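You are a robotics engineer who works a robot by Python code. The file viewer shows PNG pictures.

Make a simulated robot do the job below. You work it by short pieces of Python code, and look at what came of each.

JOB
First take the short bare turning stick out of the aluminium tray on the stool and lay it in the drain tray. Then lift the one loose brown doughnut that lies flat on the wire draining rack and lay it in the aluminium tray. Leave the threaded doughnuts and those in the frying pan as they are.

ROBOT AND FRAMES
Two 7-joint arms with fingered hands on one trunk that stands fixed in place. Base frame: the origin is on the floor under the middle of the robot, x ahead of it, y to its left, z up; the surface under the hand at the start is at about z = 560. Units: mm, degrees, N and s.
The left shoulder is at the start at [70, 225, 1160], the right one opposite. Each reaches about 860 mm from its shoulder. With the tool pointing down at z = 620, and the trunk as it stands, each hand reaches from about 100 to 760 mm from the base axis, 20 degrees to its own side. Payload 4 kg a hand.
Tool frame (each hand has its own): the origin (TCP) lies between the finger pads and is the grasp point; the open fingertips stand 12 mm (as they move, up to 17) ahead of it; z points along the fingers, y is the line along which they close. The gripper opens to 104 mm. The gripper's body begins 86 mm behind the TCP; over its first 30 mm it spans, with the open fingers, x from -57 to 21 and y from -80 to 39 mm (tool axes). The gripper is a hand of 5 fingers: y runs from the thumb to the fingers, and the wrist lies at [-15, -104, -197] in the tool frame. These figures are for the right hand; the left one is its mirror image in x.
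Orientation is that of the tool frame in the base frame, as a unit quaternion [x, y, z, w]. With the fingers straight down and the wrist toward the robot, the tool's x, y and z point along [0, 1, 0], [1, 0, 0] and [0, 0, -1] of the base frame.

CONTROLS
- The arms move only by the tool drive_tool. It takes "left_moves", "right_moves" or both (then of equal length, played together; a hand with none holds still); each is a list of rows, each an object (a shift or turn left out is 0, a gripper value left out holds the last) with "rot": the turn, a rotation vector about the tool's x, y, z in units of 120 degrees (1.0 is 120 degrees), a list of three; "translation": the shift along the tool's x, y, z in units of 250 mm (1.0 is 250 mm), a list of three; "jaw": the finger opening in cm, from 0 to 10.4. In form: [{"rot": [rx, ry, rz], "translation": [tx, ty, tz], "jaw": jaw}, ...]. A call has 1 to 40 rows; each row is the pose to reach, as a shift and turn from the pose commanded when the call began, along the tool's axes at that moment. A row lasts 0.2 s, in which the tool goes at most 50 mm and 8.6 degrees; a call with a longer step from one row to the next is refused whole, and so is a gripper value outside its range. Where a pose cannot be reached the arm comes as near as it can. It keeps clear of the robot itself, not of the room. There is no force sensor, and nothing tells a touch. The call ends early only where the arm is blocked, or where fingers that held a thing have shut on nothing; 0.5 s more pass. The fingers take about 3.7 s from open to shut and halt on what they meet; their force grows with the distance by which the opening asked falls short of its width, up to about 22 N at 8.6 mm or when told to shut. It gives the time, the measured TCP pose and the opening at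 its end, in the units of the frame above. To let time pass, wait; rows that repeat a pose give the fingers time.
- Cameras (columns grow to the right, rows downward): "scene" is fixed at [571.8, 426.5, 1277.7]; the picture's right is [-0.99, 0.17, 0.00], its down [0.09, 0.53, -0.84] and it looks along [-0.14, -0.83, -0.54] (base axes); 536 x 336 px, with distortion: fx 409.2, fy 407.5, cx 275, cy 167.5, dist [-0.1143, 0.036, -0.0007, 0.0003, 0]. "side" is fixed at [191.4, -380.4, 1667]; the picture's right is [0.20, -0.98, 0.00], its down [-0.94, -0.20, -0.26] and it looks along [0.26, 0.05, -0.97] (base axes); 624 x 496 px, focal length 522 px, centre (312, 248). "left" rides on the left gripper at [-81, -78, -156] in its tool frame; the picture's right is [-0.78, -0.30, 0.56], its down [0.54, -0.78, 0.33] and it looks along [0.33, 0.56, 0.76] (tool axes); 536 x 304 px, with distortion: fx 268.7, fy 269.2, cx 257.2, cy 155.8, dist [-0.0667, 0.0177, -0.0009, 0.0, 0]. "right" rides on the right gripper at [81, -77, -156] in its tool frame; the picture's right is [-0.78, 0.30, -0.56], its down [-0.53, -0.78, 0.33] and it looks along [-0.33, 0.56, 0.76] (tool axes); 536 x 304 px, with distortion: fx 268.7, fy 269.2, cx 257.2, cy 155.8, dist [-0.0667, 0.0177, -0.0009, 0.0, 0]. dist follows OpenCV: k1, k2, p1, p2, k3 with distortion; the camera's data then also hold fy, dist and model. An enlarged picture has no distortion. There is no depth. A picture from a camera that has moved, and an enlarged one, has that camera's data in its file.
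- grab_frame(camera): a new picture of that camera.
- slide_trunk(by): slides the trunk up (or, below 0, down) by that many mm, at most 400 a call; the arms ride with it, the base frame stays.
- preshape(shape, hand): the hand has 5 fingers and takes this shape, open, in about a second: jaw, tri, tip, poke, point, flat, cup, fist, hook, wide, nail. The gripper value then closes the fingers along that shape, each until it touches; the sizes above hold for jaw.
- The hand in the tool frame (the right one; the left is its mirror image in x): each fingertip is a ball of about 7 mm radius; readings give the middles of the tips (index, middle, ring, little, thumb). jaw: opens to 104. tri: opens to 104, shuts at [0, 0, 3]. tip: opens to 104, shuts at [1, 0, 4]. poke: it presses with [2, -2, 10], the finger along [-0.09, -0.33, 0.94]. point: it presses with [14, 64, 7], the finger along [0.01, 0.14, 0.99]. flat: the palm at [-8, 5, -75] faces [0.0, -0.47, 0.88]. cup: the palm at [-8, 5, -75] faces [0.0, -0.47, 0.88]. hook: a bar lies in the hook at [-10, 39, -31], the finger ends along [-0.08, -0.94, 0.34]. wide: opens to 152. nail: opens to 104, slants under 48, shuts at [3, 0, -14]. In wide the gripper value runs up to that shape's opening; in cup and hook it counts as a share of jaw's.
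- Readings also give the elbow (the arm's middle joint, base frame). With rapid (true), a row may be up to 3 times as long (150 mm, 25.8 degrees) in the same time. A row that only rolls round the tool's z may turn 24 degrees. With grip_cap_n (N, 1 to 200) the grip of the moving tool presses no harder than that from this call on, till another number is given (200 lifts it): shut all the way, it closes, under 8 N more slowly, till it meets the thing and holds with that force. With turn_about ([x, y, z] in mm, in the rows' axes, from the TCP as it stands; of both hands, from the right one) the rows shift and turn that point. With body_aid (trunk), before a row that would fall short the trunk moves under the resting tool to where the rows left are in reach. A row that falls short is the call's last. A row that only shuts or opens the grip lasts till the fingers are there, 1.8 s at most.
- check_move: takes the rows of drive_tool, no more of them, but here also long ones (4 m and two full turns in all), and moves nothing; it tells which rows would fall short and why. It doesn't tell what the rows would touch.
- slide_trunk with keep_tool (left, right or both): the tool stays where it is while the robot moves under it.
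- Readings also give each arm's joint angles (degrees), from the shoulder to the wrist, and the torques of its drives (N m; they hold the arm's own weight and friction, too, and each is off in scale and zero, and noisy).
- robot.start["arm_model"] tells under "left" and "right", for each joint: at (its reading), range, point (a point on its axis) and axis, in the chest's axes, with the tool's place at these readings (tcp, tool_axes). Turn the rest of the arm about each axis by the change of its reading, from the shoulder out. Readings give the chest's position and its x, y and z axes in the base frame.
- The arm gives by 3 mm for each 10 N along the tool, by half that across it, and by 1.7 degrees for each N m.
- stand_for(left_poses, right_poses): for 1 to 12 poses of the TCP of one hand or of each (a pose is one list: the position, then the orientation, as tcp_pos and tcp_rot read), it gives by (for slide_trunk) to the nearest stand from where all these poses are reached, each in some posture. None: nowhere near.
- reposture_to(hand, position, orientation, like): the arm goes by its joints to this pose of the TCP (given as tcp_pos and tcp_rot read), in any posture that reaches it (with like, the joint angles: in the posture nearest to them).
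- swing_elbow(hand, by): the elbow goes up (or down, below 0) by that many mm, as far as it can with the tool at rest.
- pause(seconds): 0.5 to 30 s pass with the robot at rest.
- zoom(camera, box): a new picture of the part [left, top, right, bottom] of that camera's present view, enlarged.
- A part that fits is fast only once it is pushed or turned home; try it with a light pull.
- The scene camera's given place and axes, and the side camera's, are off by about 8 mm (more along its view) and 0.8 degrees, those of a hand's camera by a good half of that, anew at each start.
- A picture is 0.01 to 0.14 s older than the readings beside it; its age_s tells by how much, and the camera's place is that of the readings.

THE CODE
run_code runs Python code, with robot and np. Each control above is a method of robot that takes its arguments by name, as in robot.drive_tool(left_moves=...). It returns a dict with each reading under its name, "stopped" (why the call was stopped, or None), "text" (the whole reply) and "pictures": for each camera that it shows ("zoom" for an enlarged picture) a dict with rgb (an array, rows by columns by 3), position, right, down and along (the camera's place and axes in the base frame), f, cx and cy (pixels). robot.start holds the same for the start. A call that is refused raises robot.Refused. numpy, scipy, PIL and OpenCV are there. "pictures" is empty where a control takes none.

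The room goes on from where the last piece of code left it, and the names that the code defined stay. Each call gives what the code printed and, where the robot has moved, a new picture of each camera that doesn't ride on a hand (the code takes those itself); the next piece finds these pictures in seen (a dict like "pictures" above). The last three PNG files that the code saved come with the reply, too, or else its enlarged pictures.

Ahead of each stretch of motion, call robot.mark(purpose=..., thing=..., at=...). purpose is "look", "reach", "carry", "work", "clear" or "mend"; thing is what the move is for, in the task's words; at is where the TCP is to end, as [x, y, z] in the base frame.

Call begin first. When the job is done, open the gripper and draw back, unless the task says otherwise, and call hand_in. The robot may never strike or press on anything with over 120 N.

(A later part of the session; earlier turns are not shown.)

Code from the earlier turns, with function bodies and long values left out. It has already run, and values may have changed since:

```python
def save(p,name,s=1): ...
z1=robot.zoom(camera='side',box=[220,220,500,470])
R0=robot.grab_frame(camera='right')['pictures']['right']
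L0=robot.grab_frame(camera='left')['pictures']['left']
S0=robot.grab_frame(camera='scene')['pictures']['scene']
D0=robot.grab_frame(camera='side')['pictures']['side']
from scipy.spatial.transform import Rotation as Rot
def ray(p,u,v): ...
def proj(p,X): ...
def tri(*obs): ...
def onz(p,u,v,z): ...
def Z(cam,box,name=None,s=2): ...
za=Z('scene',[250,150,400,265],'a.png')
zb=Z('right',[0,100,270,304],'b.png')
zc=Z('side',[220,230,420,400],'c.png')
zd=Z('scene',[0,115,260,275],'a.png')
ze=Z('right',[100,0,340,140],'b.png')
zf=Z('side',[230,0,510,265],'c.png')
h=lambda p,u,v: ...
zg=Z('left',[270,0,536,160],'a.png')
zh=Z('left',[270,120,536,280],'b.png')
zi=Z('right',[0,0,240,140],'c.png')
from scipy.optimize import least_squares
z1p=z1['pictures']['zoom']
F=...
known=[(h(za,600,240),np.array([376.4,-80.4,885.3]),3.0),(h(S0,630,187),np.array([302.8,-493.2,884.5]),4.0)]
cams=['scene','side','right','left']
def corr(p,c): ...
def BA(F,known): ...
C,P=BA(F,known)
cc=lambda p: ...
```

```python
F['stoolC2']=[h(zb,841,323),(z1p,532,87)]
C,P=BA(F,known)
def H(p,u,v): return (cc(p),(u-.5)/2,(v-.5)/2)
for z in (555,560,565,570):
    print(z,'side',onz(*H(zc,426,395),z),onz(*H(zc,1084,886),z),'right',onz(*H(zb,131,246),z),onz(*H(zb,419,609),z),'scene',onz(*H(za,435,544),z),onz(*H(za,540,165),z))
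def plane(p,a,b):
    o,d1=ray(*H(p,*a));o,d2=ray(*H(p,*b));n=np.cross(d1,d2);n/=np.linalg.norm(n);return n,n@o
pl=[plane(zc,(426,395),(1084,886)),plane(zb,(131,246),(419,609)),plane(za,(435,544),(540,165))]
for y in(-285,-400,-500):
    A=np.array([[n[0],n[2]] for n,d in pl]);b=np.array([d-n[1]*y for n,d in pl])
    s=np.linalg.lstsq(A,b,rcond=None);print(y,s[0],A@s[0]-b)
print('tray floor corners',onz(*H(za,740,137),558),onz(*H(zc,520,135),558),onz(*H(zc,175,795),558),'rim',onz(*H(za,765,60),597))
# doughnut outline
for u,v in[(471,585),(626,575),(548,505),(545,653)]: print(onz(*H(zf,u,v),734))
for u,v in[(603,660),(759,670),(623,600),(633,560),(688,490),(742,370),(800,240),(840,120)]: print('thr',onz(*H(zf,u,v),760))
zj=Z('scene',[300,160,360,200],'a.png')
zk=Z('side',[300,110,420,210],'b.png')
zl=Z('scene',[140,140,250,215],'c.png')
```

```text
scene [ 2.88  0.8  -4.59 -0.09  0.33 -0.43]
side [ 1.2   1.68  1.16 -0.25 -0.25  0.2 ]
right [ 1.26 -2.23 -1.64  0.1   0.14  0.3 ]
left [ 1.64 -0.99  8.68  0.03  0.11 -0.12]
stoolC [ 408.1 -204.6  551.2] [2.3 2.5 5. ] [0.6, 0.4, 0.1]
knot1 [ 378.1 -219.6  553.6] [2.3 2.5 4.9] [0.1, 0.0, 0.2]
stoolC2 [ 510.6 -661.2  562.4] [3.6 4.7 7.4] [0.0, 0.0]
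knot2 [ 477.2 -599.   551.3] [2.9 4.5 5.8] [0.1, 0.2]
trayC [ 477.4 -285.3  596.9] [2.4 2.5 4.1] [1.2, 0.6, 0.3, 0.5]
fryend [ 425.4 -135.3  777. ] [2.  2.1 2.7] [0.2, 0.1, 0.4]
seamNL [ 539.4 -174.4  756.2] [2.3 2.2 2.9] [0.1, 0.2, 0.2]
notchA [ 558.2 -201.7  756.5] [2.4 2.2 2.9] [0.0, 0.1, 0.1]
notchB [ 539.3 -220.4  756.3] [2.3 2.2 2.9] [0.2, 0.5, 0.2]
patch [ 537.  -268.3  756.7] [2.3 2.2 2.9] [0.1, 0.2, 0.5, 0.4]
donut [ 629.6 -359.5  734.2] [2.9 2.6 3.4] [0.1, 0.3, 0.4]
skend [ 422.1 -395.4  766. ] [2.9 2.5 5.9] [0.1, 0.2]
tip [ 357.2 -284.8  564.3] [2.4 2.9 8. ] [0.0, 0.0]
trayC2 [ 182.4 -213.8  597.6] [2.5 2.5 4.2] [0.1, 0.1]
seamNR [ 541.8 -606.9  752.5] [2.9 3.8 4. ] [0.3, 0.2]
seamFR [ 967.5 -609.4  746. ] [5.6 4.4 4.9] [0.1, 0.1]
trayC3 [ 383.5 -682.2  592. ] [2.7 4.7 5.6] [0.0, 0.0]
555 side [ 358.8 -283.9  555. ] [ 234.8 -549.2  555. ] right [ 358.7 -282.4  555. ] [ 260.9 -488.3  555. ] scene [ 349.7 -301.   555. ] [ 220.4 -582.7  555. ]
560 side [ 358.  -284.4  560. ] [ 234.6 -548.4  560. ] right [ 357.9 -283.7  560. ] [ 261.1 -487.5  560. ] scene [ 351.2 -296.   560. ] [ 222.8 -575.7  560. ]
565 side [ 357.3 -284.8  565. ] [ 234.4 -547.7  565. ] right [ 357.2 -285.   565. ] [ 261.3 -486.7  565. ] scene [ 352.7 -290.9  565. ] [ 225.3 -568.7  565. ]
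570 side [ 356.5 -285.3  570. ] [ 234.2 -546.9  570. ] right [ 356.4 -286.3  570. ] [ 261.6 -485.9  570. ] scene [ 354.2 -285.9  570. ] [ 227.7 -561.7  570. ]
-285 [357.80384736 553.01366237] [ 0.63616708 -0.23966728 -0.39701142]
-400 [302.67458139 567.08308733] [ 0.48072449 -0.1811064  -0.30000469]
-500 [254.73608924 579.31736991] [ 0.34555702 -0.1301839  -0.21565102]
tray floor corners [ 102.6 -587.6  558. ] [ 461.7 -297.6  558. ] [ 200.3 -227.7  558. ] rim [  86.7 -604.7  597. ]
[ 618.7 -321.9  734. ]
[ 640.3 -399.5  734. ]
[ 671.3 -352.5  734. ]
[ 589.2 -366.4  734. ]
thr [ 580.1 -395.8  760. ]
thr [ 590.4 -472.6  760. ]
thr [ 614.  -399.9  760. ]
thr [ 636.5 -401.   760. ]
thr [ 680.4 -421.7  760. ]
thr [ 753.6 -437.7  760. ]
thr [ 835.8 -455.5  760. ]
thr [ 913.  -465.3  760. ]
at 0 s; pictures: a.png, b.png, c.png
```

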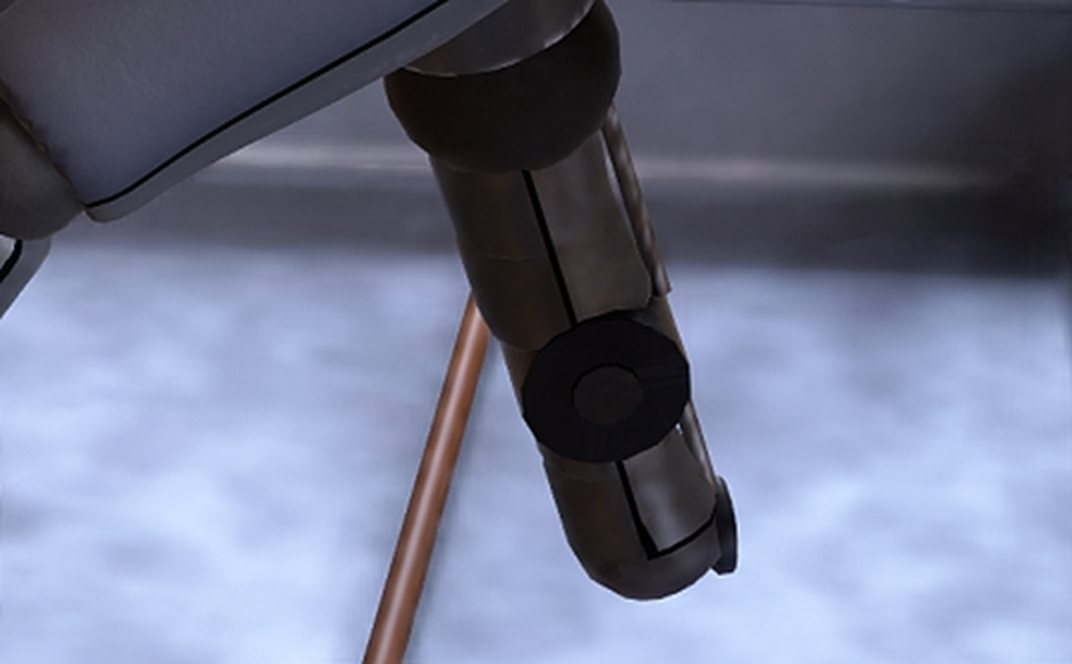

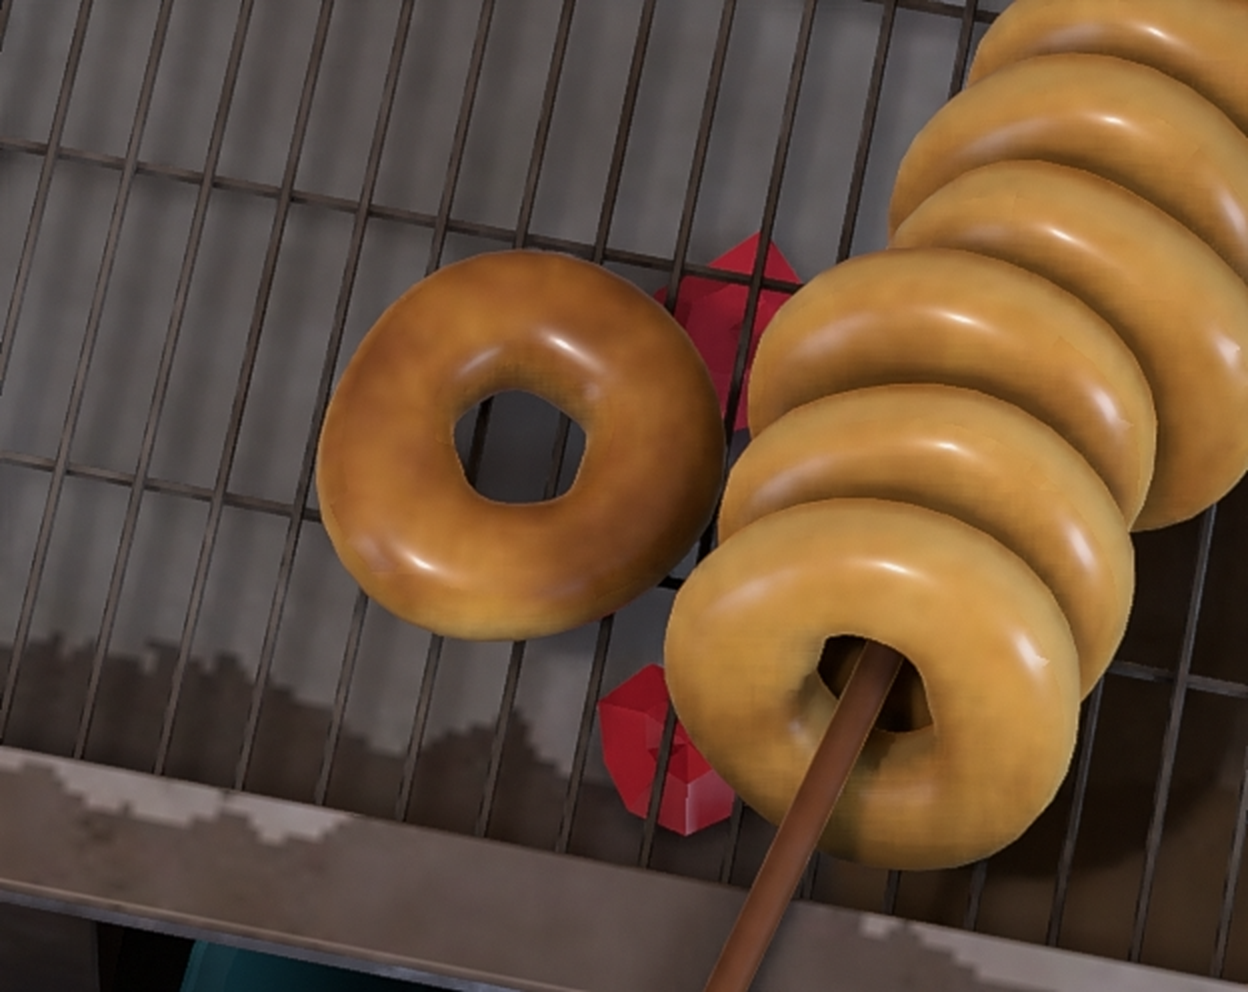

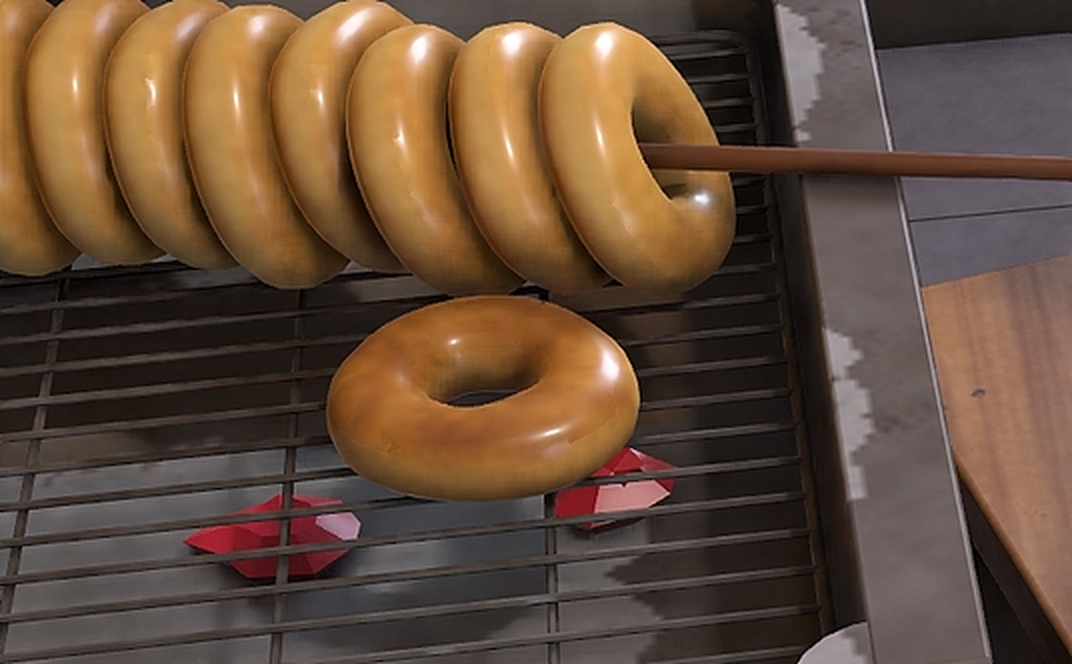

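```python
from scipy.spatial.transform import Slerp
Rdown=Rot.from_matrix(np.array([[0,1,0],[1,0,0],[0,0,-1]]).T)
def ori(psi,tilt=0,roll=0):
    # psi: yaw of tool y; tilt>0 leans the wrist toward +x_tool; roll>0 leans the wrist toward -y_tool
    return Rot.from_euler('z',psi,degrees=True)*Rdown*Rot.from_euler('x',-roll,degrees=True)*Rot.from_euler('y',-tilt,degrees=True)
cmd=dict(p=np.array(robot.start['right_tcp_pos'],float),R=Rot.from_quat(robot.start['right_tcp_rot']))
def row(p,R,jaw=None):
    r=dict(translation=[float(a) for a in cmd['R'].inv().apply(np.array(p,float)-cmd['p'])/250],rot=[float(a) for a in np.degrees((cmd['R'].inv()*R).as_rotvec())/120])
    if jaw is not None: r['jaw']=float(jaw)
    return r
def chk(poses):
    return robot.check_move(right_moves=[row(p,R) for p,R in poses])['text']
tip=np.array([357.6,-284.6,562]);d=np.array([-0.424,-0.906,0])
g=tip+170*d
print(g, ori(-25,15).apply([-15,-104,-197]))
for tilt in (0,10,15,20):
  for th in (30,):
    pp=np.array([578,-235,714])+170*np.array([np.cos(np.radians(th)),-np.sin(np.radians(th)),0])
    w=pp+ori(90-th,tilt).apply([-15,-104,-197])
    print('tilt',tilt,pp,np.linalg.norm(w-[70,-225,1159]))
    print(chk([(g+[0,0,80],ori(-25,tilt)),(g,ori(-25,tilt)),(g+[0,0,280],ori(-25,tilt)),([520,-350,850],ori(20,tilt)),(pp+[0,0,100],ori(90-th,tilt)),(pp,ori(90-th,tilt))]))
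```

```text
[ 285.52 -438.62  562.  ] [-78.83109223  77.0311418  194.16967346]
tilt 0 [ 725.22431864 -320.          714.        ] 691.5970414447958
right hand would fall short: row 5, 6 (row 5: the arm is stretched; short by 16.0 mm and 3.0 degrees; no clear posture reaches the last pose from here; with body_aid the robot looks for a place from which the rows are in reach)
right fingertips at the last pose, as now bent (base frame): [[749.0, -266.0, 712.0], [764.0, -273.0, 711.0], [779.0, -282.0, 715.0], [791.0, -291.0, 734.0], [696.0, -370.0, 713.0]]
tilt 10 [ 725.22431864 -320.          714.        ] 660.5293365102265
right hand would fall short: row 3, 6 (row 3: joint 4 at its end (1 is at the shoulder); short by 11.0 mm and 0.0 degrees; the last pose is in reach with the trunk moved by -100.0 mm; with body_aid the robot looks for a place from which the rows are in reach)
right fingertips at the last pose, as now bent (base frame): [[749.0, -266.0, 711.0], [765.0, -274.0, 713.0], [779.0, -282.0, 720.0], [787.0, -289.0, 741.0], [696.0, -370.0, 713.0]]
tilt 15 [ 725.22431864 -320.          714.        ] 646.1334487758365
right hand would fall short: row 3, 6 (row 3: joint 4 at its end (1 is at the shoulder); short by 19.0 mm and 0.0 degrees; the last pose is in reach with the trunk moved by -50.0 mm; with body_aid the robot looks for a place from which the rows are in reach)
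right fingertips at the last pose, as now bent (base frame): [[750.0, -266.0, 710.0], [765.0, -274.0, 714.0], [778.0, -282.0, 722.0], [785.0, -288.0, 744.0], [696.0, -370.0, 713.0]]
tilt 20 [ 725.22431864 -320.          714.        ] 632.7200722633472
right hand would fall short: row 3 (row 3: joint 4 at its end (1 is at the shoulder); short by 22.0 mm and 0.0 degrees; another posture of the arm reaches the last pose; with body_aid the robot looks for a place from which the rows are in reach)
right fingertips at the last pose, as now bent (base frame): [[750.0, -267.0, 710.0], [765.0, -274.0, 715.0], [777.0, -281.0, 724.0], [783.0, -287.0, 747.0], [696.0, -371.0, 713.0]]
at 0 s; pictures: scene, side
```

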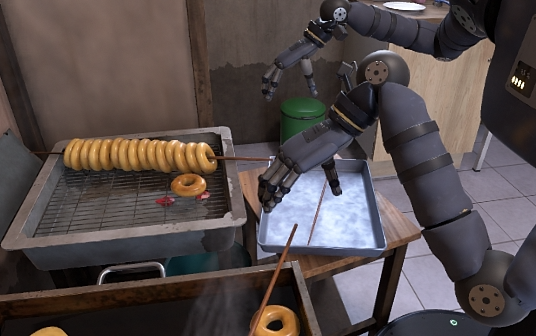

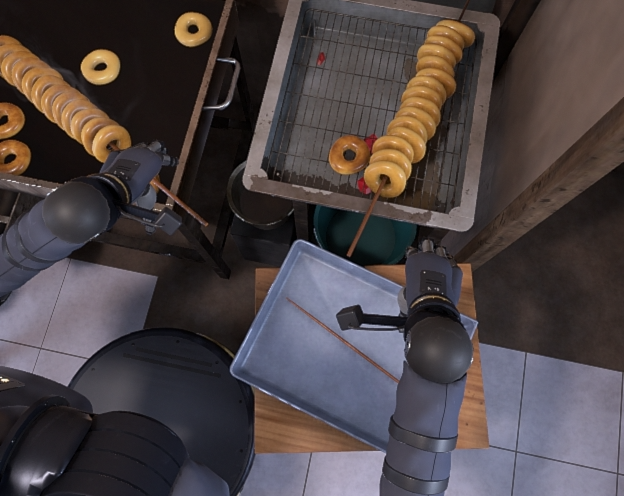

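```python
for p,c in((zk,'side'),(zl,'scene'),(zj,'scene')): p['cam']=c
# cross wires: plane from side x plane from left/right cams
for z in (712,716,720,724,728):
    print(z,'side w1',onz(*H(zk,60,467),z),onz(*H(zk,300,513),z),'w2',onz(*H(zk,50,151),z),onz(*H(zk,600,254),z))
    print('   right',onz(*H(ze,138,34),z),onz(*H(ze,181,64),z),onz(*H(ze,222,97),z),onz(*H(ze,268,130),z),' left',onz(*H(zg,438,230),z),onz(*H(zg,478,201),z),onz(*H(zg,520,171),z))
    print('   left edge: side',onz(*H(zf,295,456),z),onz(*H(zf,375,100),z),'scene',onz(*H(zl,822,600),z),onz(*H(zl,552,560),z),onz(*H(zl,280,620),z))
for s,tilt in((125,0),(135,6),(140,8)):
    th=30
    g=tip+s*d
    pp=np.array([574,-232,720])+s*np.array([np.cos(np.radians(th)),-np.sin(np.radians(th)),0])
    w=pp+ori(90-th,tilt).apply([-15,-104,-197])
    print('s,tilt',s,tilt,pp,np.linalg.norm(w-[70,-225,1159]))
    print(chk([(g+[0,0,80],ori(-25,tilt)),(g,ori(-25,tilt)),(g+[0,0,100],ori(-25,tilt)),(g+[35,0,250],ori(-10,tilt)),([520,-340,840],ori(35,tilt)),(pp+[0,0,100],ori(90-th,tilt)),(pp,ori(90-th,tilt))]))
```

```text
712 side w1 [ 616.6 -270.5  712. ] [ 616.5 -319.5  712. ] w2 [ 684.4 -254.1  712. ] [ 684.2 -367.8  712. ]
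   right [ 621.1 -269.9  712. ] [ 622.2 -285.4  712. ] [ 621.5 -301.5  712. ] [ 622.3 -319.1  712. ]  left [ 618.5 -243.1  712. ] [ 618.7 -259.1  712. ] [ 618.8 -275.2  712. ]
   left edge: side [ 683.9 -212.7  712. ] [ 911.9 -208.6  712. ] scene [ 546.4 -286.1  712. ] [ 613.8 -313.8  712. ] [ 681.5 -300.   712. ]
716 side w1 [ 614.8 -271.   716. ] [ 614.7 -319.7  716. ] w2 [ 682.3 -254.6  716. ] [ 682.1 -367.8  716. ]
   right [ 617.  -271.6  716. ] [ 618.1 -286.9  716. ] [ 617.4 -302.8  716. ] [ 618.3 -320.2  716. ]  left [ 615.3 -242.   716. ] [ 615.5 -257.8  716. ] [ 615.6 -273.8  716. ]
   left edge: side [ 681.9 -213.4  716. ] [ 908.9 -209.4  716. ] scene [ 546.6 -281.1  716. ] [ 613.5 -308.5  716. ] [ 680.7 -294.8  716. ]
720 side w1 [ 613.  -271.4  720. ] [ 612.9 -320.   720. ] w2 [ 680.3 -255.2  720. ] [ 680.  -367.9  720. ]
   right [ 613.  -273.3  720. ] [ 614.1 -288.4  720. ] [ 613.4 -304.1  720. ] [ 614.2 -321.3  720. ]  left [ 612.1 -241.   720. ] [ 612.3 -256.6  720. ] [ 612.4 -272.4  720. ]
   left edge: side [ 679.8 -214.1  720. ] [ 905.8 -210.1  720. ] scene [ 546.7 -276.   720. ] [ 613.1 -303.3  720. ] [ 679.9 -289.7  720. ]
724 side w1 [ 611.2 -271.9  724. ] [ 611.1 -320.2  724. ] w2 [ 678.2 -255.7  724. ] [ 678. -368.  724.]
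   right [ 608.9 -275.   724. ] [ 610.  -289.9  724. ] [ 609.3 -305.4  724. ] [ 610.1 -322.4  724. ]  left [ 608.9 -240.   724. ] [ 609.1 -255.4  724. ] [ 609.2 -271.   724. ]
   left edge: side [ 677.7 -214.8  724. ] [ 902.8 -210.8  724. ] scene [ 546.9 -271.   724. ] [ 612.8 -298.   724. ] [ 679.1 -284.5  724. ]
728 side w1 [ 609.5 -272.4  728. ] [ 609.3 -320.5  728. ] w2 [ 676.1 -256.2  728. ] [ 675.9 -368.   728. ]
   right [ 604.9 -276.7  728. ] [ 605.9 -291.4  728. ] [ 605.3 -306.7  728. ] [ 606.1 -323.5  728. ]  left [ 605.7 -239.   728. ] [ 605.9 -254.2  728. ] [ 606.  -269.5  728. ]
   left edge: side [ 675.6 -215.5  728. ] [ 899.8 -211.6  728. ] scene [ 547.1 -265.9  728. ] [ 612.5 -292.8  728. ] [ 678.3 -279.4  728. ]
s,tilt 125 0 [ 682.25317547 -294.5         720.        ] 644.2696935057322
every row is in reach
right fingertips at the last pose, as now bent (base frame): [[706.0, -240.0, 718.0], [721.0, -248.0, 717.0], [736.0, -256.0, 721.0], [748.0, -266.0, 740.0], [653.0, -345.0, 719.0]]
s,tilt 135 6 [ 690.91342951 -299.5         720.        ] 634.4914487272016
every row is in reach
right fingertips at the last pose, as now bent (base frame): [[715.0, -246.0, 717.0], [730.0, -253.0, 718.0], [744.0, -261.0, 724.0], [755.0, -270.0, 744.0], [662.0, -350.0, 719.0]]
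s,tilt 140 8 [ 695.24355653 -302.          720.        ] 632.9188191670869
every row is in reach
right fingertips at the last pose, as now bent (base frame): [[719.0, -248.0, 717.0], [735.0, -256.0, 718.0], [749.0, -264.0, 725.0], [758.0, -272.0, 746.0], [666.0, -352.0, 719.0]]
at 0 s; pictures: scene, side
```

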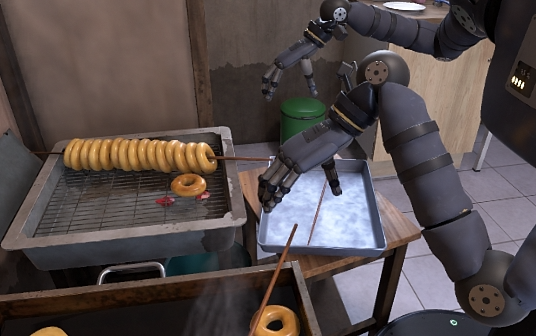

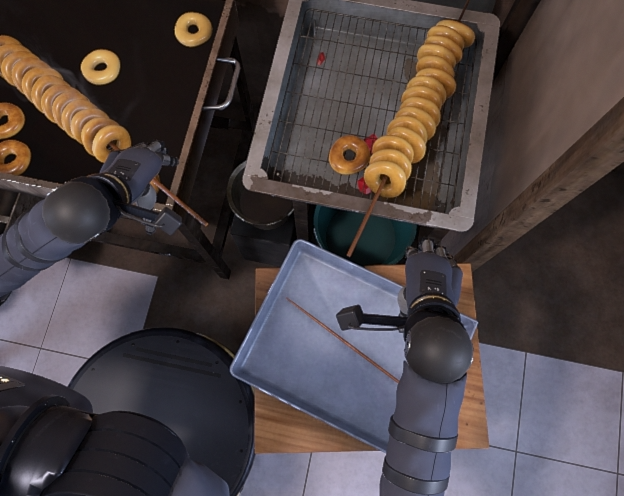

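```python
from scipy.interpolate import PchipInterpolator
def path(wps,v=40,w=7,ease=True):
    """smooth rows through waypoints [(p,R),...] from the commanded pose"""
    ps=np.array([cmd['p']]+[np.array(p,float) for p,R in wps]);Rs=[cmd['R']]+[R for p,R in wps]
    rv=np.array([(cmd['R'].inv()*R).as_rotvec() for R in Rs])
    seg=[max(np.linalg.norm(ps[i+1]-ps[i])/v,np.degrees((Rs[i].inv()*Rs[i+1]).magnitude())/w,1e-3) for i in range(len(wps))]
    t=np.concatenate([[0],np.cumsum(seg)])
    fp=PchipInterpolator(t,ps);fr=PchipInterpolator(t,rv)
    tt=np.linspace(0,t[-1],600);pp=fp(tt);rr=Rot.from_rotvec(fr(tt))
    ds=np.maximum(np.linalg.norm(np.diff(pp,axis=0),axis=1)/v,np.degrees((rr[:-1].inv()*rr[1:]).magnitude())/w)
    s=np.concatenate([[0],np.cumsum(ds)])
    n=max(1,int(np.ceil(s[-1])))
    while True:
        k=np.arange(n);st=np.minimum(1,np.minimum(k+1,n-k)/3) if ease else np.ones(n)
        if st.sum()>=s[-1]: break
        n+=1
    u=np.interp(np.cumsum(st)/st.sum()*s[-1],s,tt)
    return [(fp(a),cmd['R']*Rot.from_rotvec(fr(a))) for a in u]
def show(r):
    print('stopped',r['stopped'],'t',r['clock'],'tcp',r['right_tcp_pos'],'err',(np.array(r['right_tcp_pos'])-cmd['p']).round(1),'rot err',np.degrees((cmd['R'].inv()*Rot.from_quat(r['right_tcp_rot'])).as_rotvec()).round(2),'w',r['right_width'])
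    print(' tips',r['right_fingertips']);print(' q',r['right_joint angles'],'tau',r['right_joint torques'],'elbow',r['right_elbow'],'chest',r['chest position'],'left',r['left_tcp_pos'])
def drive(poses,jaws=None,**kw):
    global last
    if jaws is None: jaws=[None]*len(poses)
    rows=[row(p,R,j) for (p,R),j in zip(poses,jaws)]
    r=robot.drive_tool(right_moves=rows,**kw)
    cmd['p'],cmd['R']=np.array(poses[-1][0],float),poses[-1][1]
    last=r;show(r)
    if r['stopped']: print(r['text'])
    return r
g=tip+140*d
Rg=ori(-25,6)
hover=np.array([g[0],g[1],625.])
ps=path([(hover,Rg)],v=28)
print(len(ps),chk(ps))
robot.mark(purpose='reach',thing='short bare turning stick',at=[float(g[0]),float(g[1]),560.])
r=robot.preshape(shape='nail',hand='right');show(r)
r=drive(ps,list(np.linspace(10.4,1.9,len(ps)+1)[1:]))
R1=robot.grab_frame(camera='right')['pictures']['right'];R1['cam']='right';save(R1,'a.png',2)
zm=Z('scene',[280,165,380,255],'b.png');zm['cam']='scene'
zn=Z('side',[260,270,460,440],'c.png');zn['cam']='side'
```

```text
13 every row is in reach
right fingertips at the last pose, as now bent (base frame): [[353.0, -430.0, 622.0], [347.0, -446.0, 623.0], [340.0, -461.0, 629.0], [333.0, -472.0, 649.0], [245.0, -386.0, 624.0]]
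stopped None t 0.9 tcp [361.9, -492.7, 886.6] err [0.1 0.1 0. ] rot err [0. 0. 0.] w 103.2
 tips [[0.1, 57.9, 2.4], [-9.0, -2.9, -41.5], [-25.3, -7.0, -50.6], [-35.6, -9.2, -55.0], [-0.4, -59.0, 2.1]]
 q [-39.8, 51.9, 49.2, 121.8, 65.8, -69.5, 1.1] tau [1.93, 7.86, 5.34, 2.59, 0.0, 0.46, 0.02] elbow [-41.9, -492.4, 1005.3] chest [-0.4, -1.0, 1158.8] left [434.4, -80.2, 887.3]
stopped None t 4.0 tcp [297.2, -410.0, 625.6] err [-1.   1.4  0.6] rot err [-0.09 -0.04  0.04] w 22.7
 tips [[3.0, 17.7, -14.1], [-8.6, -4.1, -46.4], [-24.9, -6.6, -54.4], [-35.5, -8.3, -61.8], [1.6, -19.4, -14.9]]
 q [-34.3, 13.3, 15.8, 113.0, 0.6, -48.7, 22.5] tau [-0.77, 3.46, 2.53, 5.07, -0.4, 0.37, 0.03] elbow [-94.6, -304.7, 885.1] chest [-0.5, -0.9, 1158.8] left [434.4, -80.5, 887.3]
at 4 s; pictures: scene, side, a.png, b.png, c.png
```

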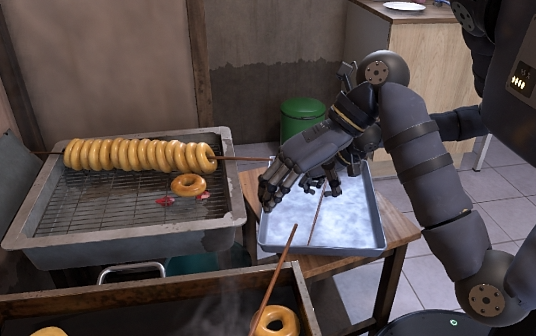

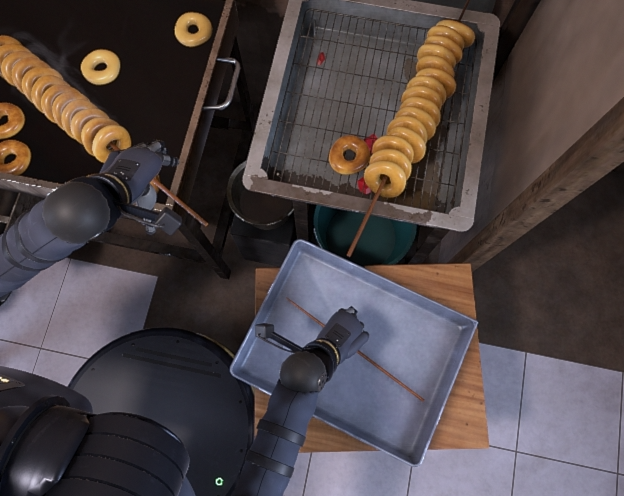

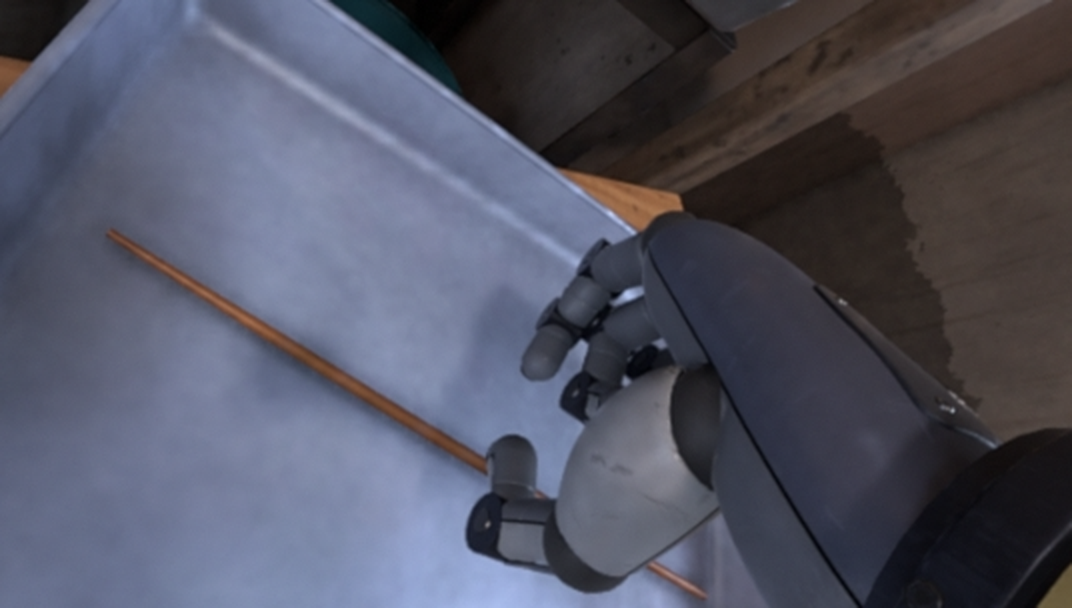

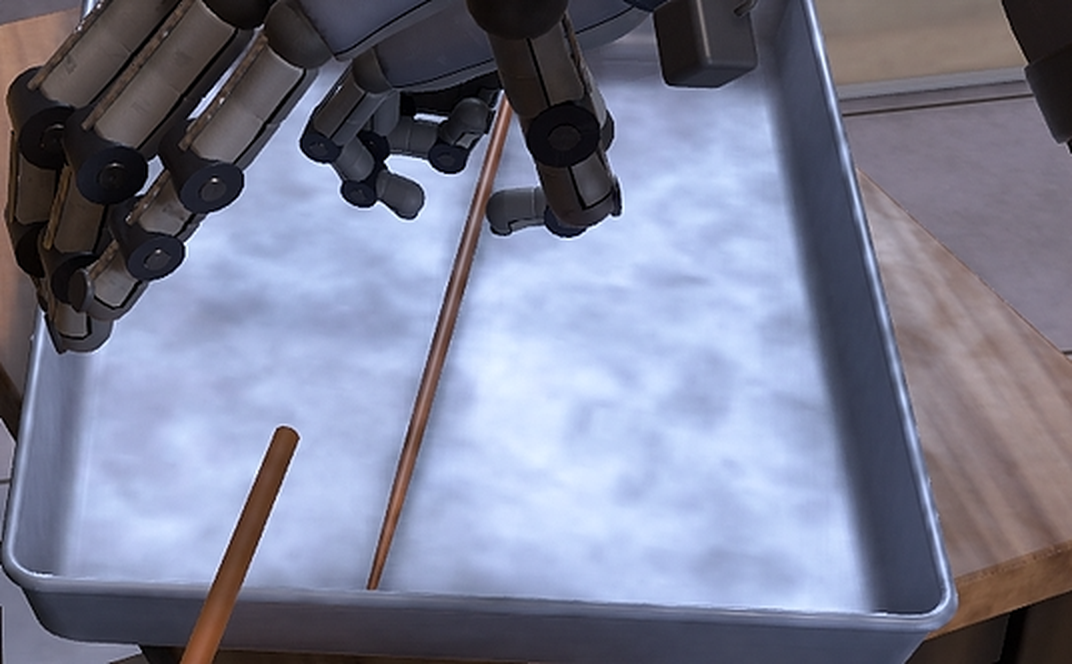

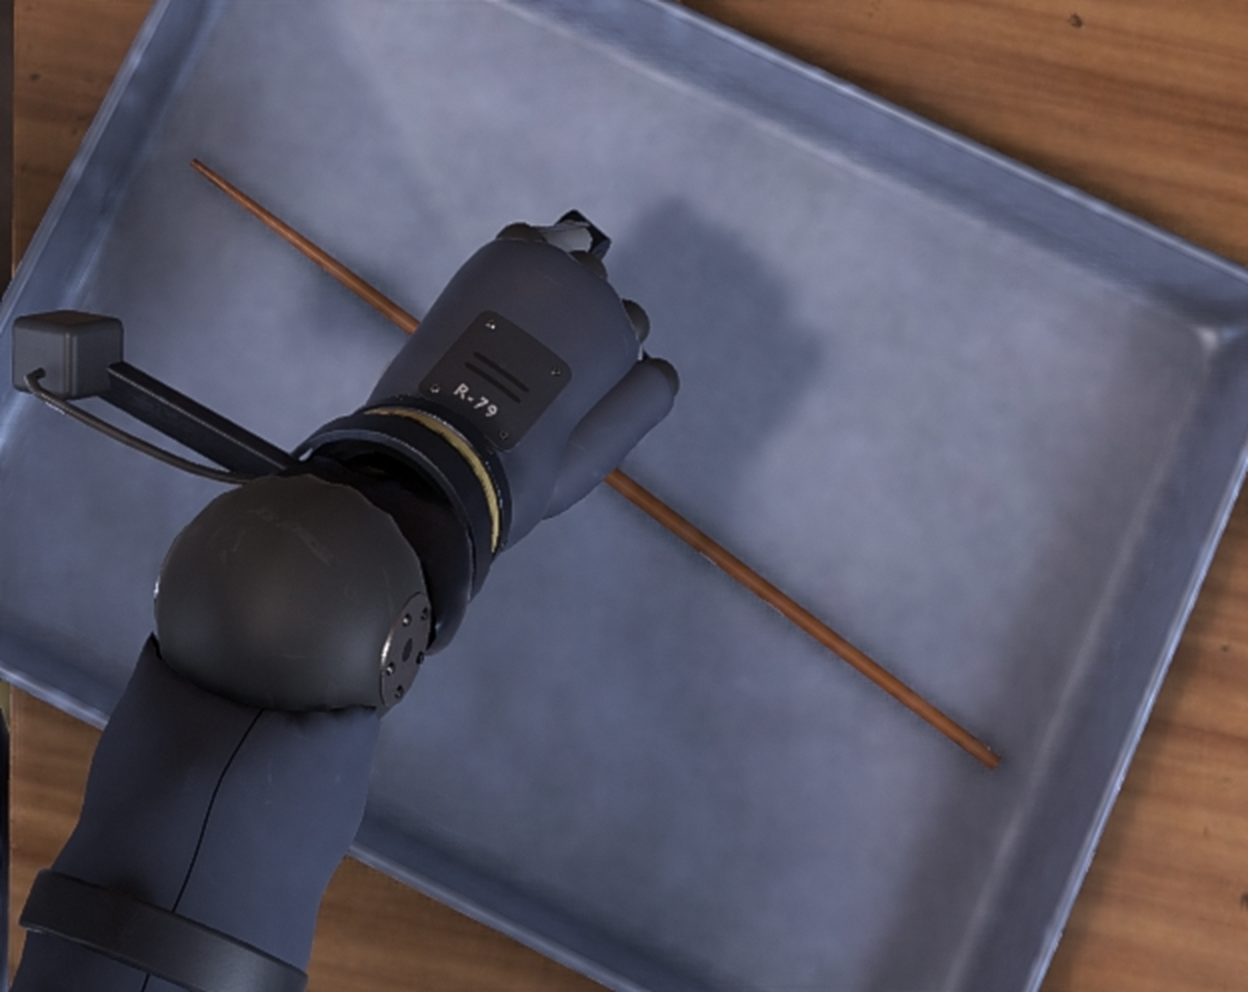

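```python
zo=Z('right',[210,140,330,290],'a.png');zo['cam']='right'
zp=Z('scene',[295,165,355,202],'b.png');zp['cam']='scene'
zq=Z('right',[310,260,390,304],'c.png');zq['cam']='right'
F['tip']=[h(zb,131,246),h(zc,426,395),h(R1,108,233)]
F['butt']=[h(zn,997,764),h(R1,706,597)]
C,P=BA(F,known)
print(np.linalg.norm(P['tip']-P['butt']))
rr=robot.grab_frame(camera='right')
print(rr['text'])
Rm=Rot.from_quat(last['right_tcp_rot']);pm=np.array(last['right_tcp_pos'])
for i in (0,4):
    X=pm+Rm.apply(last['right_fingertips'][i]);print(X,proj(cc(zo),X)*2,proj(zo,X)*2,proj(cc(zp),X)*2, 7*2*zo['f']/np.linalg.norm(X-zo['position']))
```

```text
scene [ 2.43  0.72 -3.78 -0.09  0.34 -0.4 ]
side [ 1.06  1.92  2.61 -0.2  -0.28  0.22]
right [ 1.08 -2.59 -0.85  0.19  0.06  0.38]
left [ 1.29 -1.27  9.05  0.04  0.08 -0.12]
stoolC [ 408.7 -204.1  553. ] [1.9 2.1 4.7] [0.6, 0.4, 0.1]
knot1 [ 378.8 -219.   555.3] [1.8 2.1 4.6] [0.1, 0.0, 0.2]
stoolC2 [ 511.7 -660.2  561.1] [3.2 4.5 7.2] [0.1, 0.1]
knot2 [ 477.5 -596.8  552.9] [2.7 3.9 5.6] [0.1, 0.2]
trayC [ 477.9 -284.6  598. ] [2.  2.2 4. ] [1.3, 0.7, 0.3, 0.5]
fryend [ 425.9 -135.   777.5] [1.6 1.9 2.6] [0.2, 0.1, 0.4]
seamNL [ 539.7 -174.1  756.8] [2.  1.9 2.8] [0.1, 0.2, 0.2]
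notchA [ 558.5 -201.3  757.2] [2.  1.9 2.9] [0.0, 0.1, 0.1]
notchB [ 539.6 -220.   756.9] [2.  1.9 2.9] [0.2, 0.5, 0.2]
patch [ 537.3 -267.8  757.3] [1.9 2.  2.9] [0.1, 0.2, 0.5, 0.4]
donut [ 629.7 -358.8  734.9] [2.6 2.3 3.3] [0.1, 0.3, 0.5]
skend [ 422.6 -394.7  766.5] [2.4 2.3 5.4] [0.1, 0.2]
tip [ 357.6 -284.9  569.6] [1.7 2.1 3.9] [0.2, 0.2, 0.1]
trayC2 [ 183.4 -213.2  598.5] [2.1 2.2 4.1] [0.1, 0.1]
seamNR [ 541.9 -605.7  753.1] [2.6 3.6 4. ] [0.3, 0.2]
seamFR [ 966.8 -608.3  746.9] [5.3 4.3 4.8] [0.1, 0.1]
trayC3 [ 384.  -680.6  593. ] [2.4 4.4 5.5] [0.0, 0.0]
butt [ 208.3 -600.8  571.1] [2.4 3.2 2.6] [0.1, 0.1]
349.4331280820623
taken
[ 315.10699143 -413.43233804  639.335309  ] [537.00908156 163.9357791 ] [543.86675716 146.18425808] [310.34094311 472.27075701] 40.27290107607773
[ 280.93766097 -398.91715022  640.21631861] [483.83840052 366.41380408] [489.90631543 347.27567435] [559.15462007 502.75194169] 44.01055529636751
at 4 s; pictures: a.png, b.png, c.png
```

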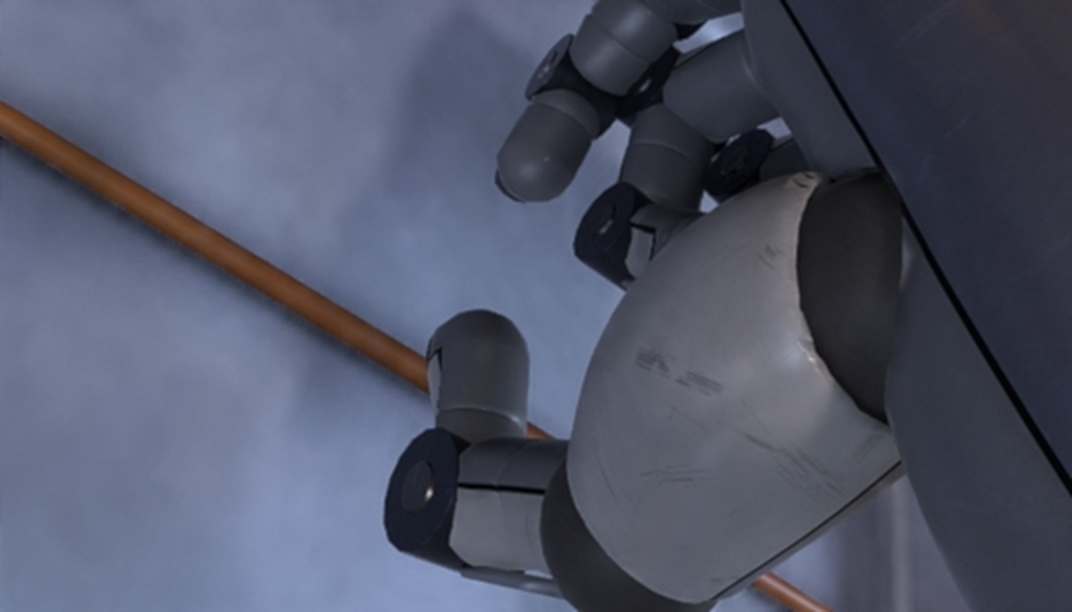

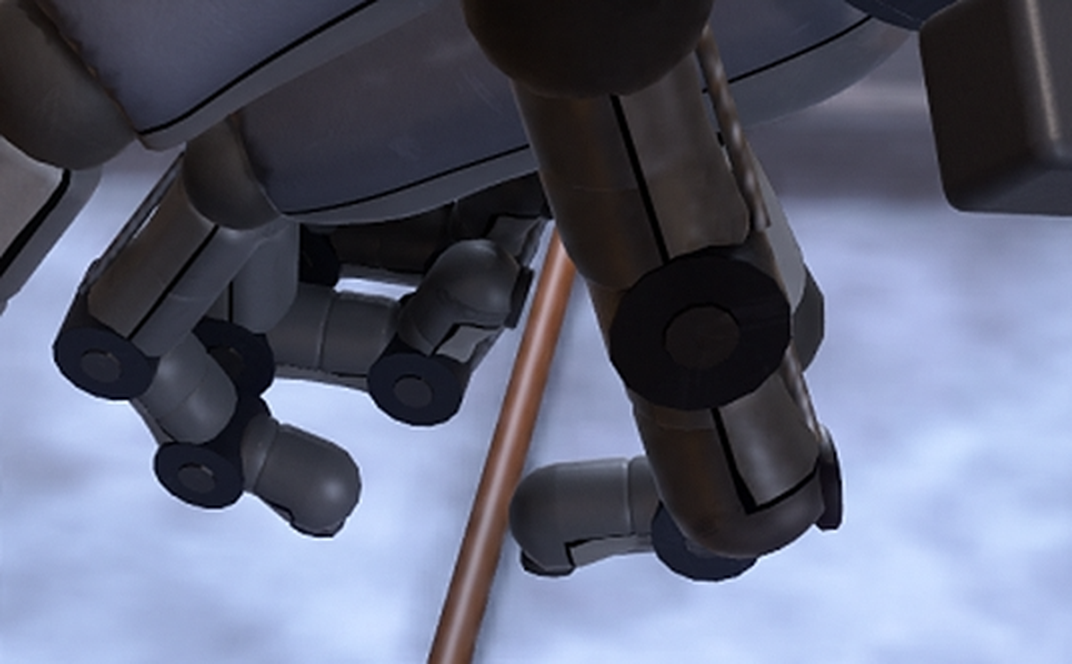

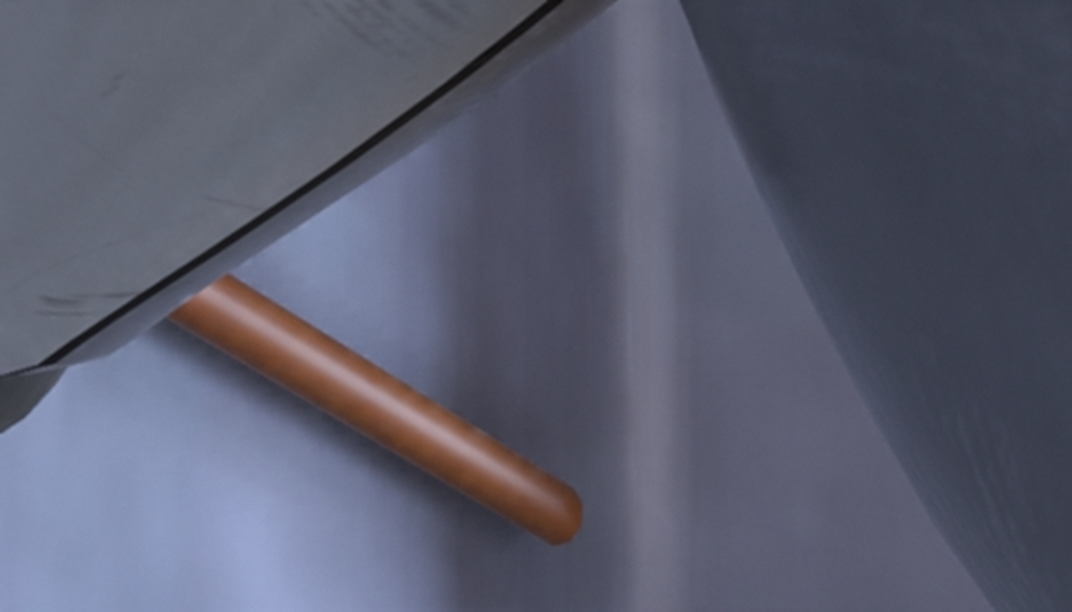

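```python
Xi=pm+Rm.apply(last['right_fingertips'][0]);Xt=pm+Rm.apply(last['right_fingertips'][4])
known2=known+[(h(zo,536,162),Xi,0.8),(h(zo,481,357),Xt,0.8),(h(zp,320,490),Xi,1.2),(h(zp,555,510),Xt,1.2)]
F['butt']=[h(zn,997,764),h(zq,566,520)]
C,P=BA(F,known2)
pl=[plane(zc,(426,395),(1084,886)),plane(zb,(131,246),(419,609)),plane(za,(435,544),(540,165)),plane(zo,(0,118),(426,373))]
for y in(-300,-350,-400,-420,-500):
    A=np.array([[n[0],n[2]] for n,d_ in pl]);b=np.array([d_-n[1]*y for n,d_ in pl])
    s=np.linalg.lstsq(A,b,rcond=None);print(y,s[0].round(1),(A@s[0]-b).round(1))
print(33/2/zo['f']*np.linalg.norm(onz(*H(zo,300,297),568)-zo['position']))
```

```text
scene [ 2.45  1.07 -2.69 -0.    0.35 -0.44]
side [ 1.1   1.88  2.39 -0.22 -0.26  0.23]
right [ 1.45 -1.68 -1.44  0.26  0.09  0.39]
left [ 1.42 -1.44  8.42  0.05  0.11 -0.12]
stoolC [ 408.3 -204.7  553.8] [1.1 1.6 3.1] [0.6, 0.4, 0.1]
knot1 [ 378.4 -219.6  556. ] [1.  1.5 3. ] [0.1, 0.0, 0.2]
stoolC2 [ 511.1 -660.4  562.5] [2.6 3.1 6.4] [0.1, 0.1]
knot2 [ 476.9 -596.9  554.6] [1.5 2.1 3.1] [0.1, 0.1]
trayC [ 477.3 -285.1  599.1] [1.1 1.5 2.1] [1.2, 0.7, 0.3, 0.5]
fryend [ 425.5 -135.6  778.3] [1.1 1.5 1.8] [0.2, 0.1, 0.4]
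seamNL [ 539.3 -174.7  757.5] [1.3 1.5 1.9] [0.1, 0.3, 0.2]
notchA [ 558.  -201.8  757.9] [1.3 1.5 1.9] [0.0, 0.1, 0.1]
notchB [ 539.1 -220.5  757.6] [1.3 1.5 1.9] [0.2, 0.5, 0.2]
patch [ 536.7 -268.2  758. ] [1.2 1.4 1.7] [0.1, 0.2, 0.5, 0.4]
donut [ 629.1 -359.2  735.7] [1.6 1.5 2.1] [0.1, 0.3, 0.5]
skend [ 422.4 -395.1  766.1] [2.1 1.2 4.6] [0.1, 0.3]
tip [ 357.5 -285.   568.4] [1.1 1.2 2.9] [0.2, 0.1, 0.1]
trayC2 [ 183.3 -213.8  600. ] [1.3 1.6 2.2] [0.1, 0.1]
seamNR [ 541.3 -605.9  754.2] [1.7 2.  2.4] [0.2, 0.1]
seamFR [ 966.  -608.7  747.5] [3.8 2.9 3.6] [0.1, 0.1]
trayC3 [ 383.4 -680.7  594.7] [1.4 2.3 3. ] [0.1, 0.1]
butt [ 207.7 -601.2  571.1] [1.1 2.  1.8] [0.3, 0.1]
-300 [349.8 568.9] [ 0.3  0.5 -1.1  0.3]
-350 [326.3 570. ] [ 0.3  0.3 -0.8  0.2]
-400 [302.8 571.1] [ 0.3  0.  -0.4  0.1]
-420 [293.4 571.5] [ 0.3 -0.1 -0.3  0. ]
-500 [255.8 573.2] [ 0.3 -0.4  0.3 -0.2]
7.289170968479008
at 4 s; pictures: none, as the robot has not moved
```

```python
gp=np.array([298.9,-411.8,561.5])
r=drive(path([(gp,Rg)],v=16))
zo2=Z('right',[210,140,330,290],'a.png');zo2['cam']='right'
zp2=Z('scene',[295,183,355,220],'b.png');zp2['cam']='scene'
```

```text
stopped None t 5.5 tcp [299.8, -412.0, 561.3] err [ 0.9 -0.2 -0.2] rot err [-0.09 -0.04  0.04] w 18.6
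 tips [[2.9, 17.1, -13.2], [-8.6, -4.1, -46.4], [-24.9, -6.6, -54.4], [-37.0, -8.2, -60.3], [2.6, -16.8, -15.2]]
 q [-30.1, 11.2, 14.1, 99.4, -2.7, -38.6, 22.6] tau [-0.23, 3.43, 2.18, 5.09, -0.35, 0.52, 0.05] elbow [-72.7, -292.8, 871.7] chest [-0.3, -0.9, 1158.8] left [434.5, -80.5, 887.2]
at 6 s; pictures: scene, side, a.png, b.png
```

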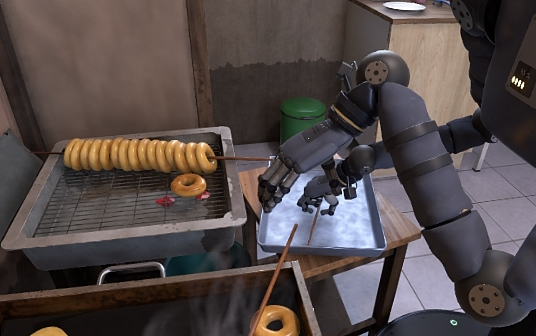

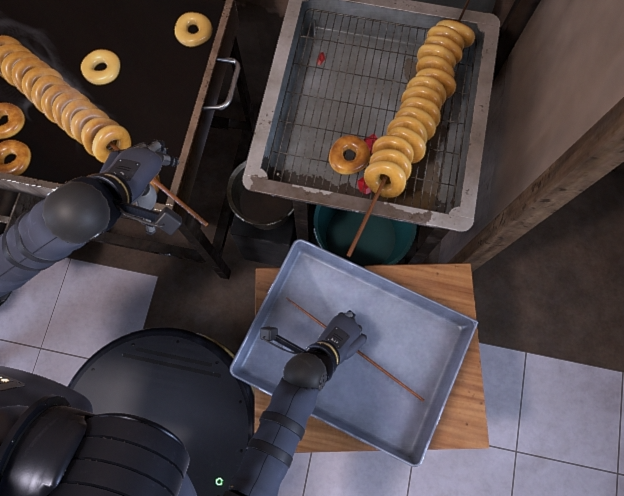

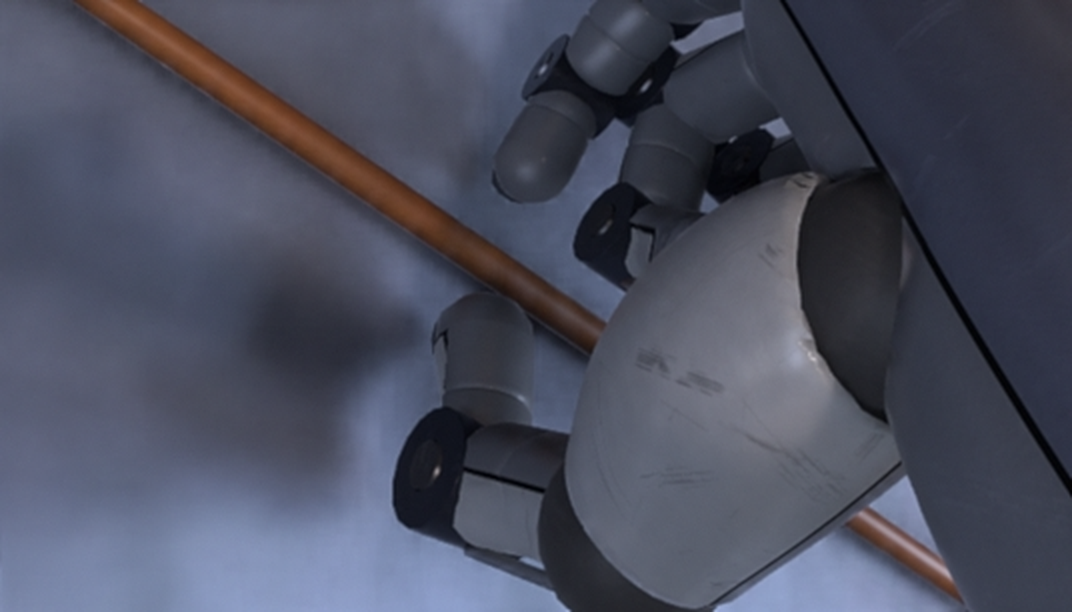

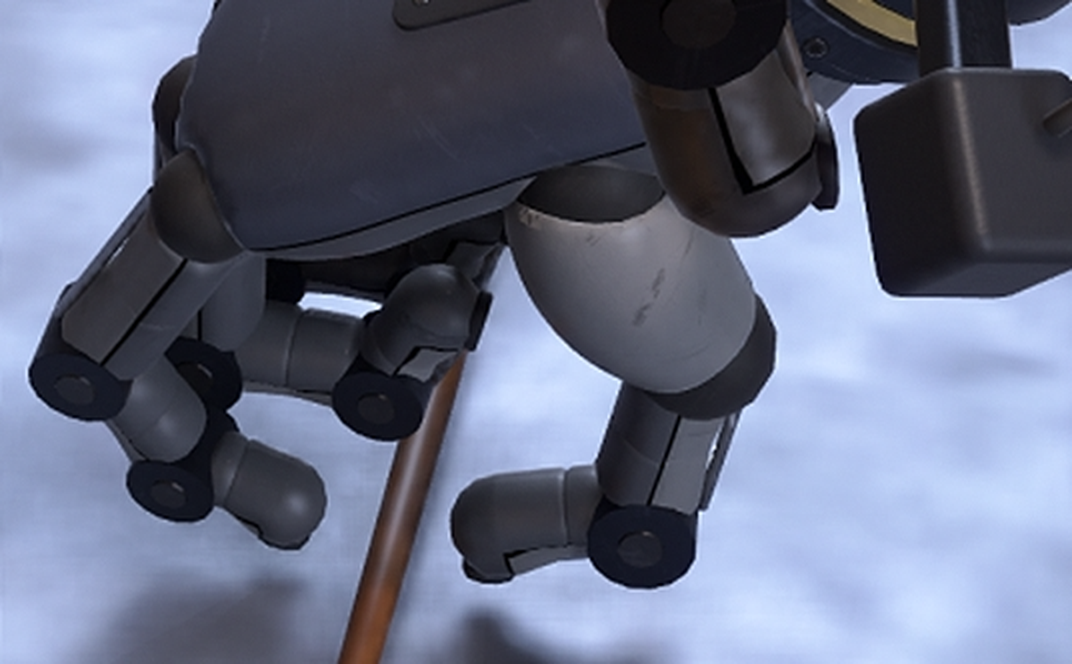

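```python
def stickline(p,box=None):
    a=np.asarray(p['rgb']).astype(float)
    m=(a[...,0]-a[...,2]>18)&(a[...,0]>1.25*a[...,1])
    if box is not None:
        mm=np.zeros_like(m);mm[box[1]//2:box[3]//2,box[0]//2:box[2]//2]=1;m&=mm
    v,u=np.nonzero(m);X=np.c_[u,v].astype(float);c=X.mean(0);U,S,V=np.linalg.svd(X-c,full_matrices=False)
    t=(X-c)@V[0];sel=(t>t.min()+25)&(t<t.max()-25);X=X[sel];c=X.mean(0);U,S,V=np.linalg.svd(X-c,full_matrices=False)
    t=(X-c)@V[0]
    return (c+V[0]*t.min())*2+.5,(c+V[0]*t.max())*2+.5,len(X)/(t.max()-t.min())*2
l1=stickline(zo2,[0,0,620,380]);l2=stickline(zp2,[320,400,470,664]);print(l1,l2)
Rm=Rot.from_quat(last['right_tcp_rot']);pm=np.array(last['right_tcp_pos'])
for i in (0,4):
    X=pm+Rm.apply(last['right_fingertips'][i]);print(X,proj(cc(zo2),X)*2,proj(cc(zp2),X)*2)
pl2=[plane(zo2,l1[0],l1[1]),plane(zp2,(361,662),(418,440))]
for y in(-360,-400,-415):
    A=np.array([[n[0],n[2]] for n,d_ in pl2]);b=np.array([d_-n[1]*y for n,d_ in pl2])
    s=np.linalg.lstsq(A,b,rcond=None);print(y,s[0].round(1))
print('nail idx',tri(H(zo2,505,193),H(zp2,292,547)))
```

```text
(array([126.8549821 ,  15.69855587]), array([555.69941999, 308.4616085 ]), np.float64(34.32661095252284)) (array([421.65961908, 445.08610432]), array([370.60804284, 619.8578923 ]), np.float64(19.7061247143999))
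[ 317.08251997 -415.35501658  574.1498392 ] [538.25196705 160.67637849] [268.0036219  495.75408635]
[ 286.32728037 -401.08762498  576.1137064 ] [490.41293942 338.29287312] [486.57484893 523.31339034]
-360 [319.8 572.2]
-400 [302.4 570.1]
-415 [295.8 569.3]
nail idx (array([ 313.1, -414.9,  564.5]), [0.5, 0.5])
at 6 s; pictures: none, as the robot has not moved
```

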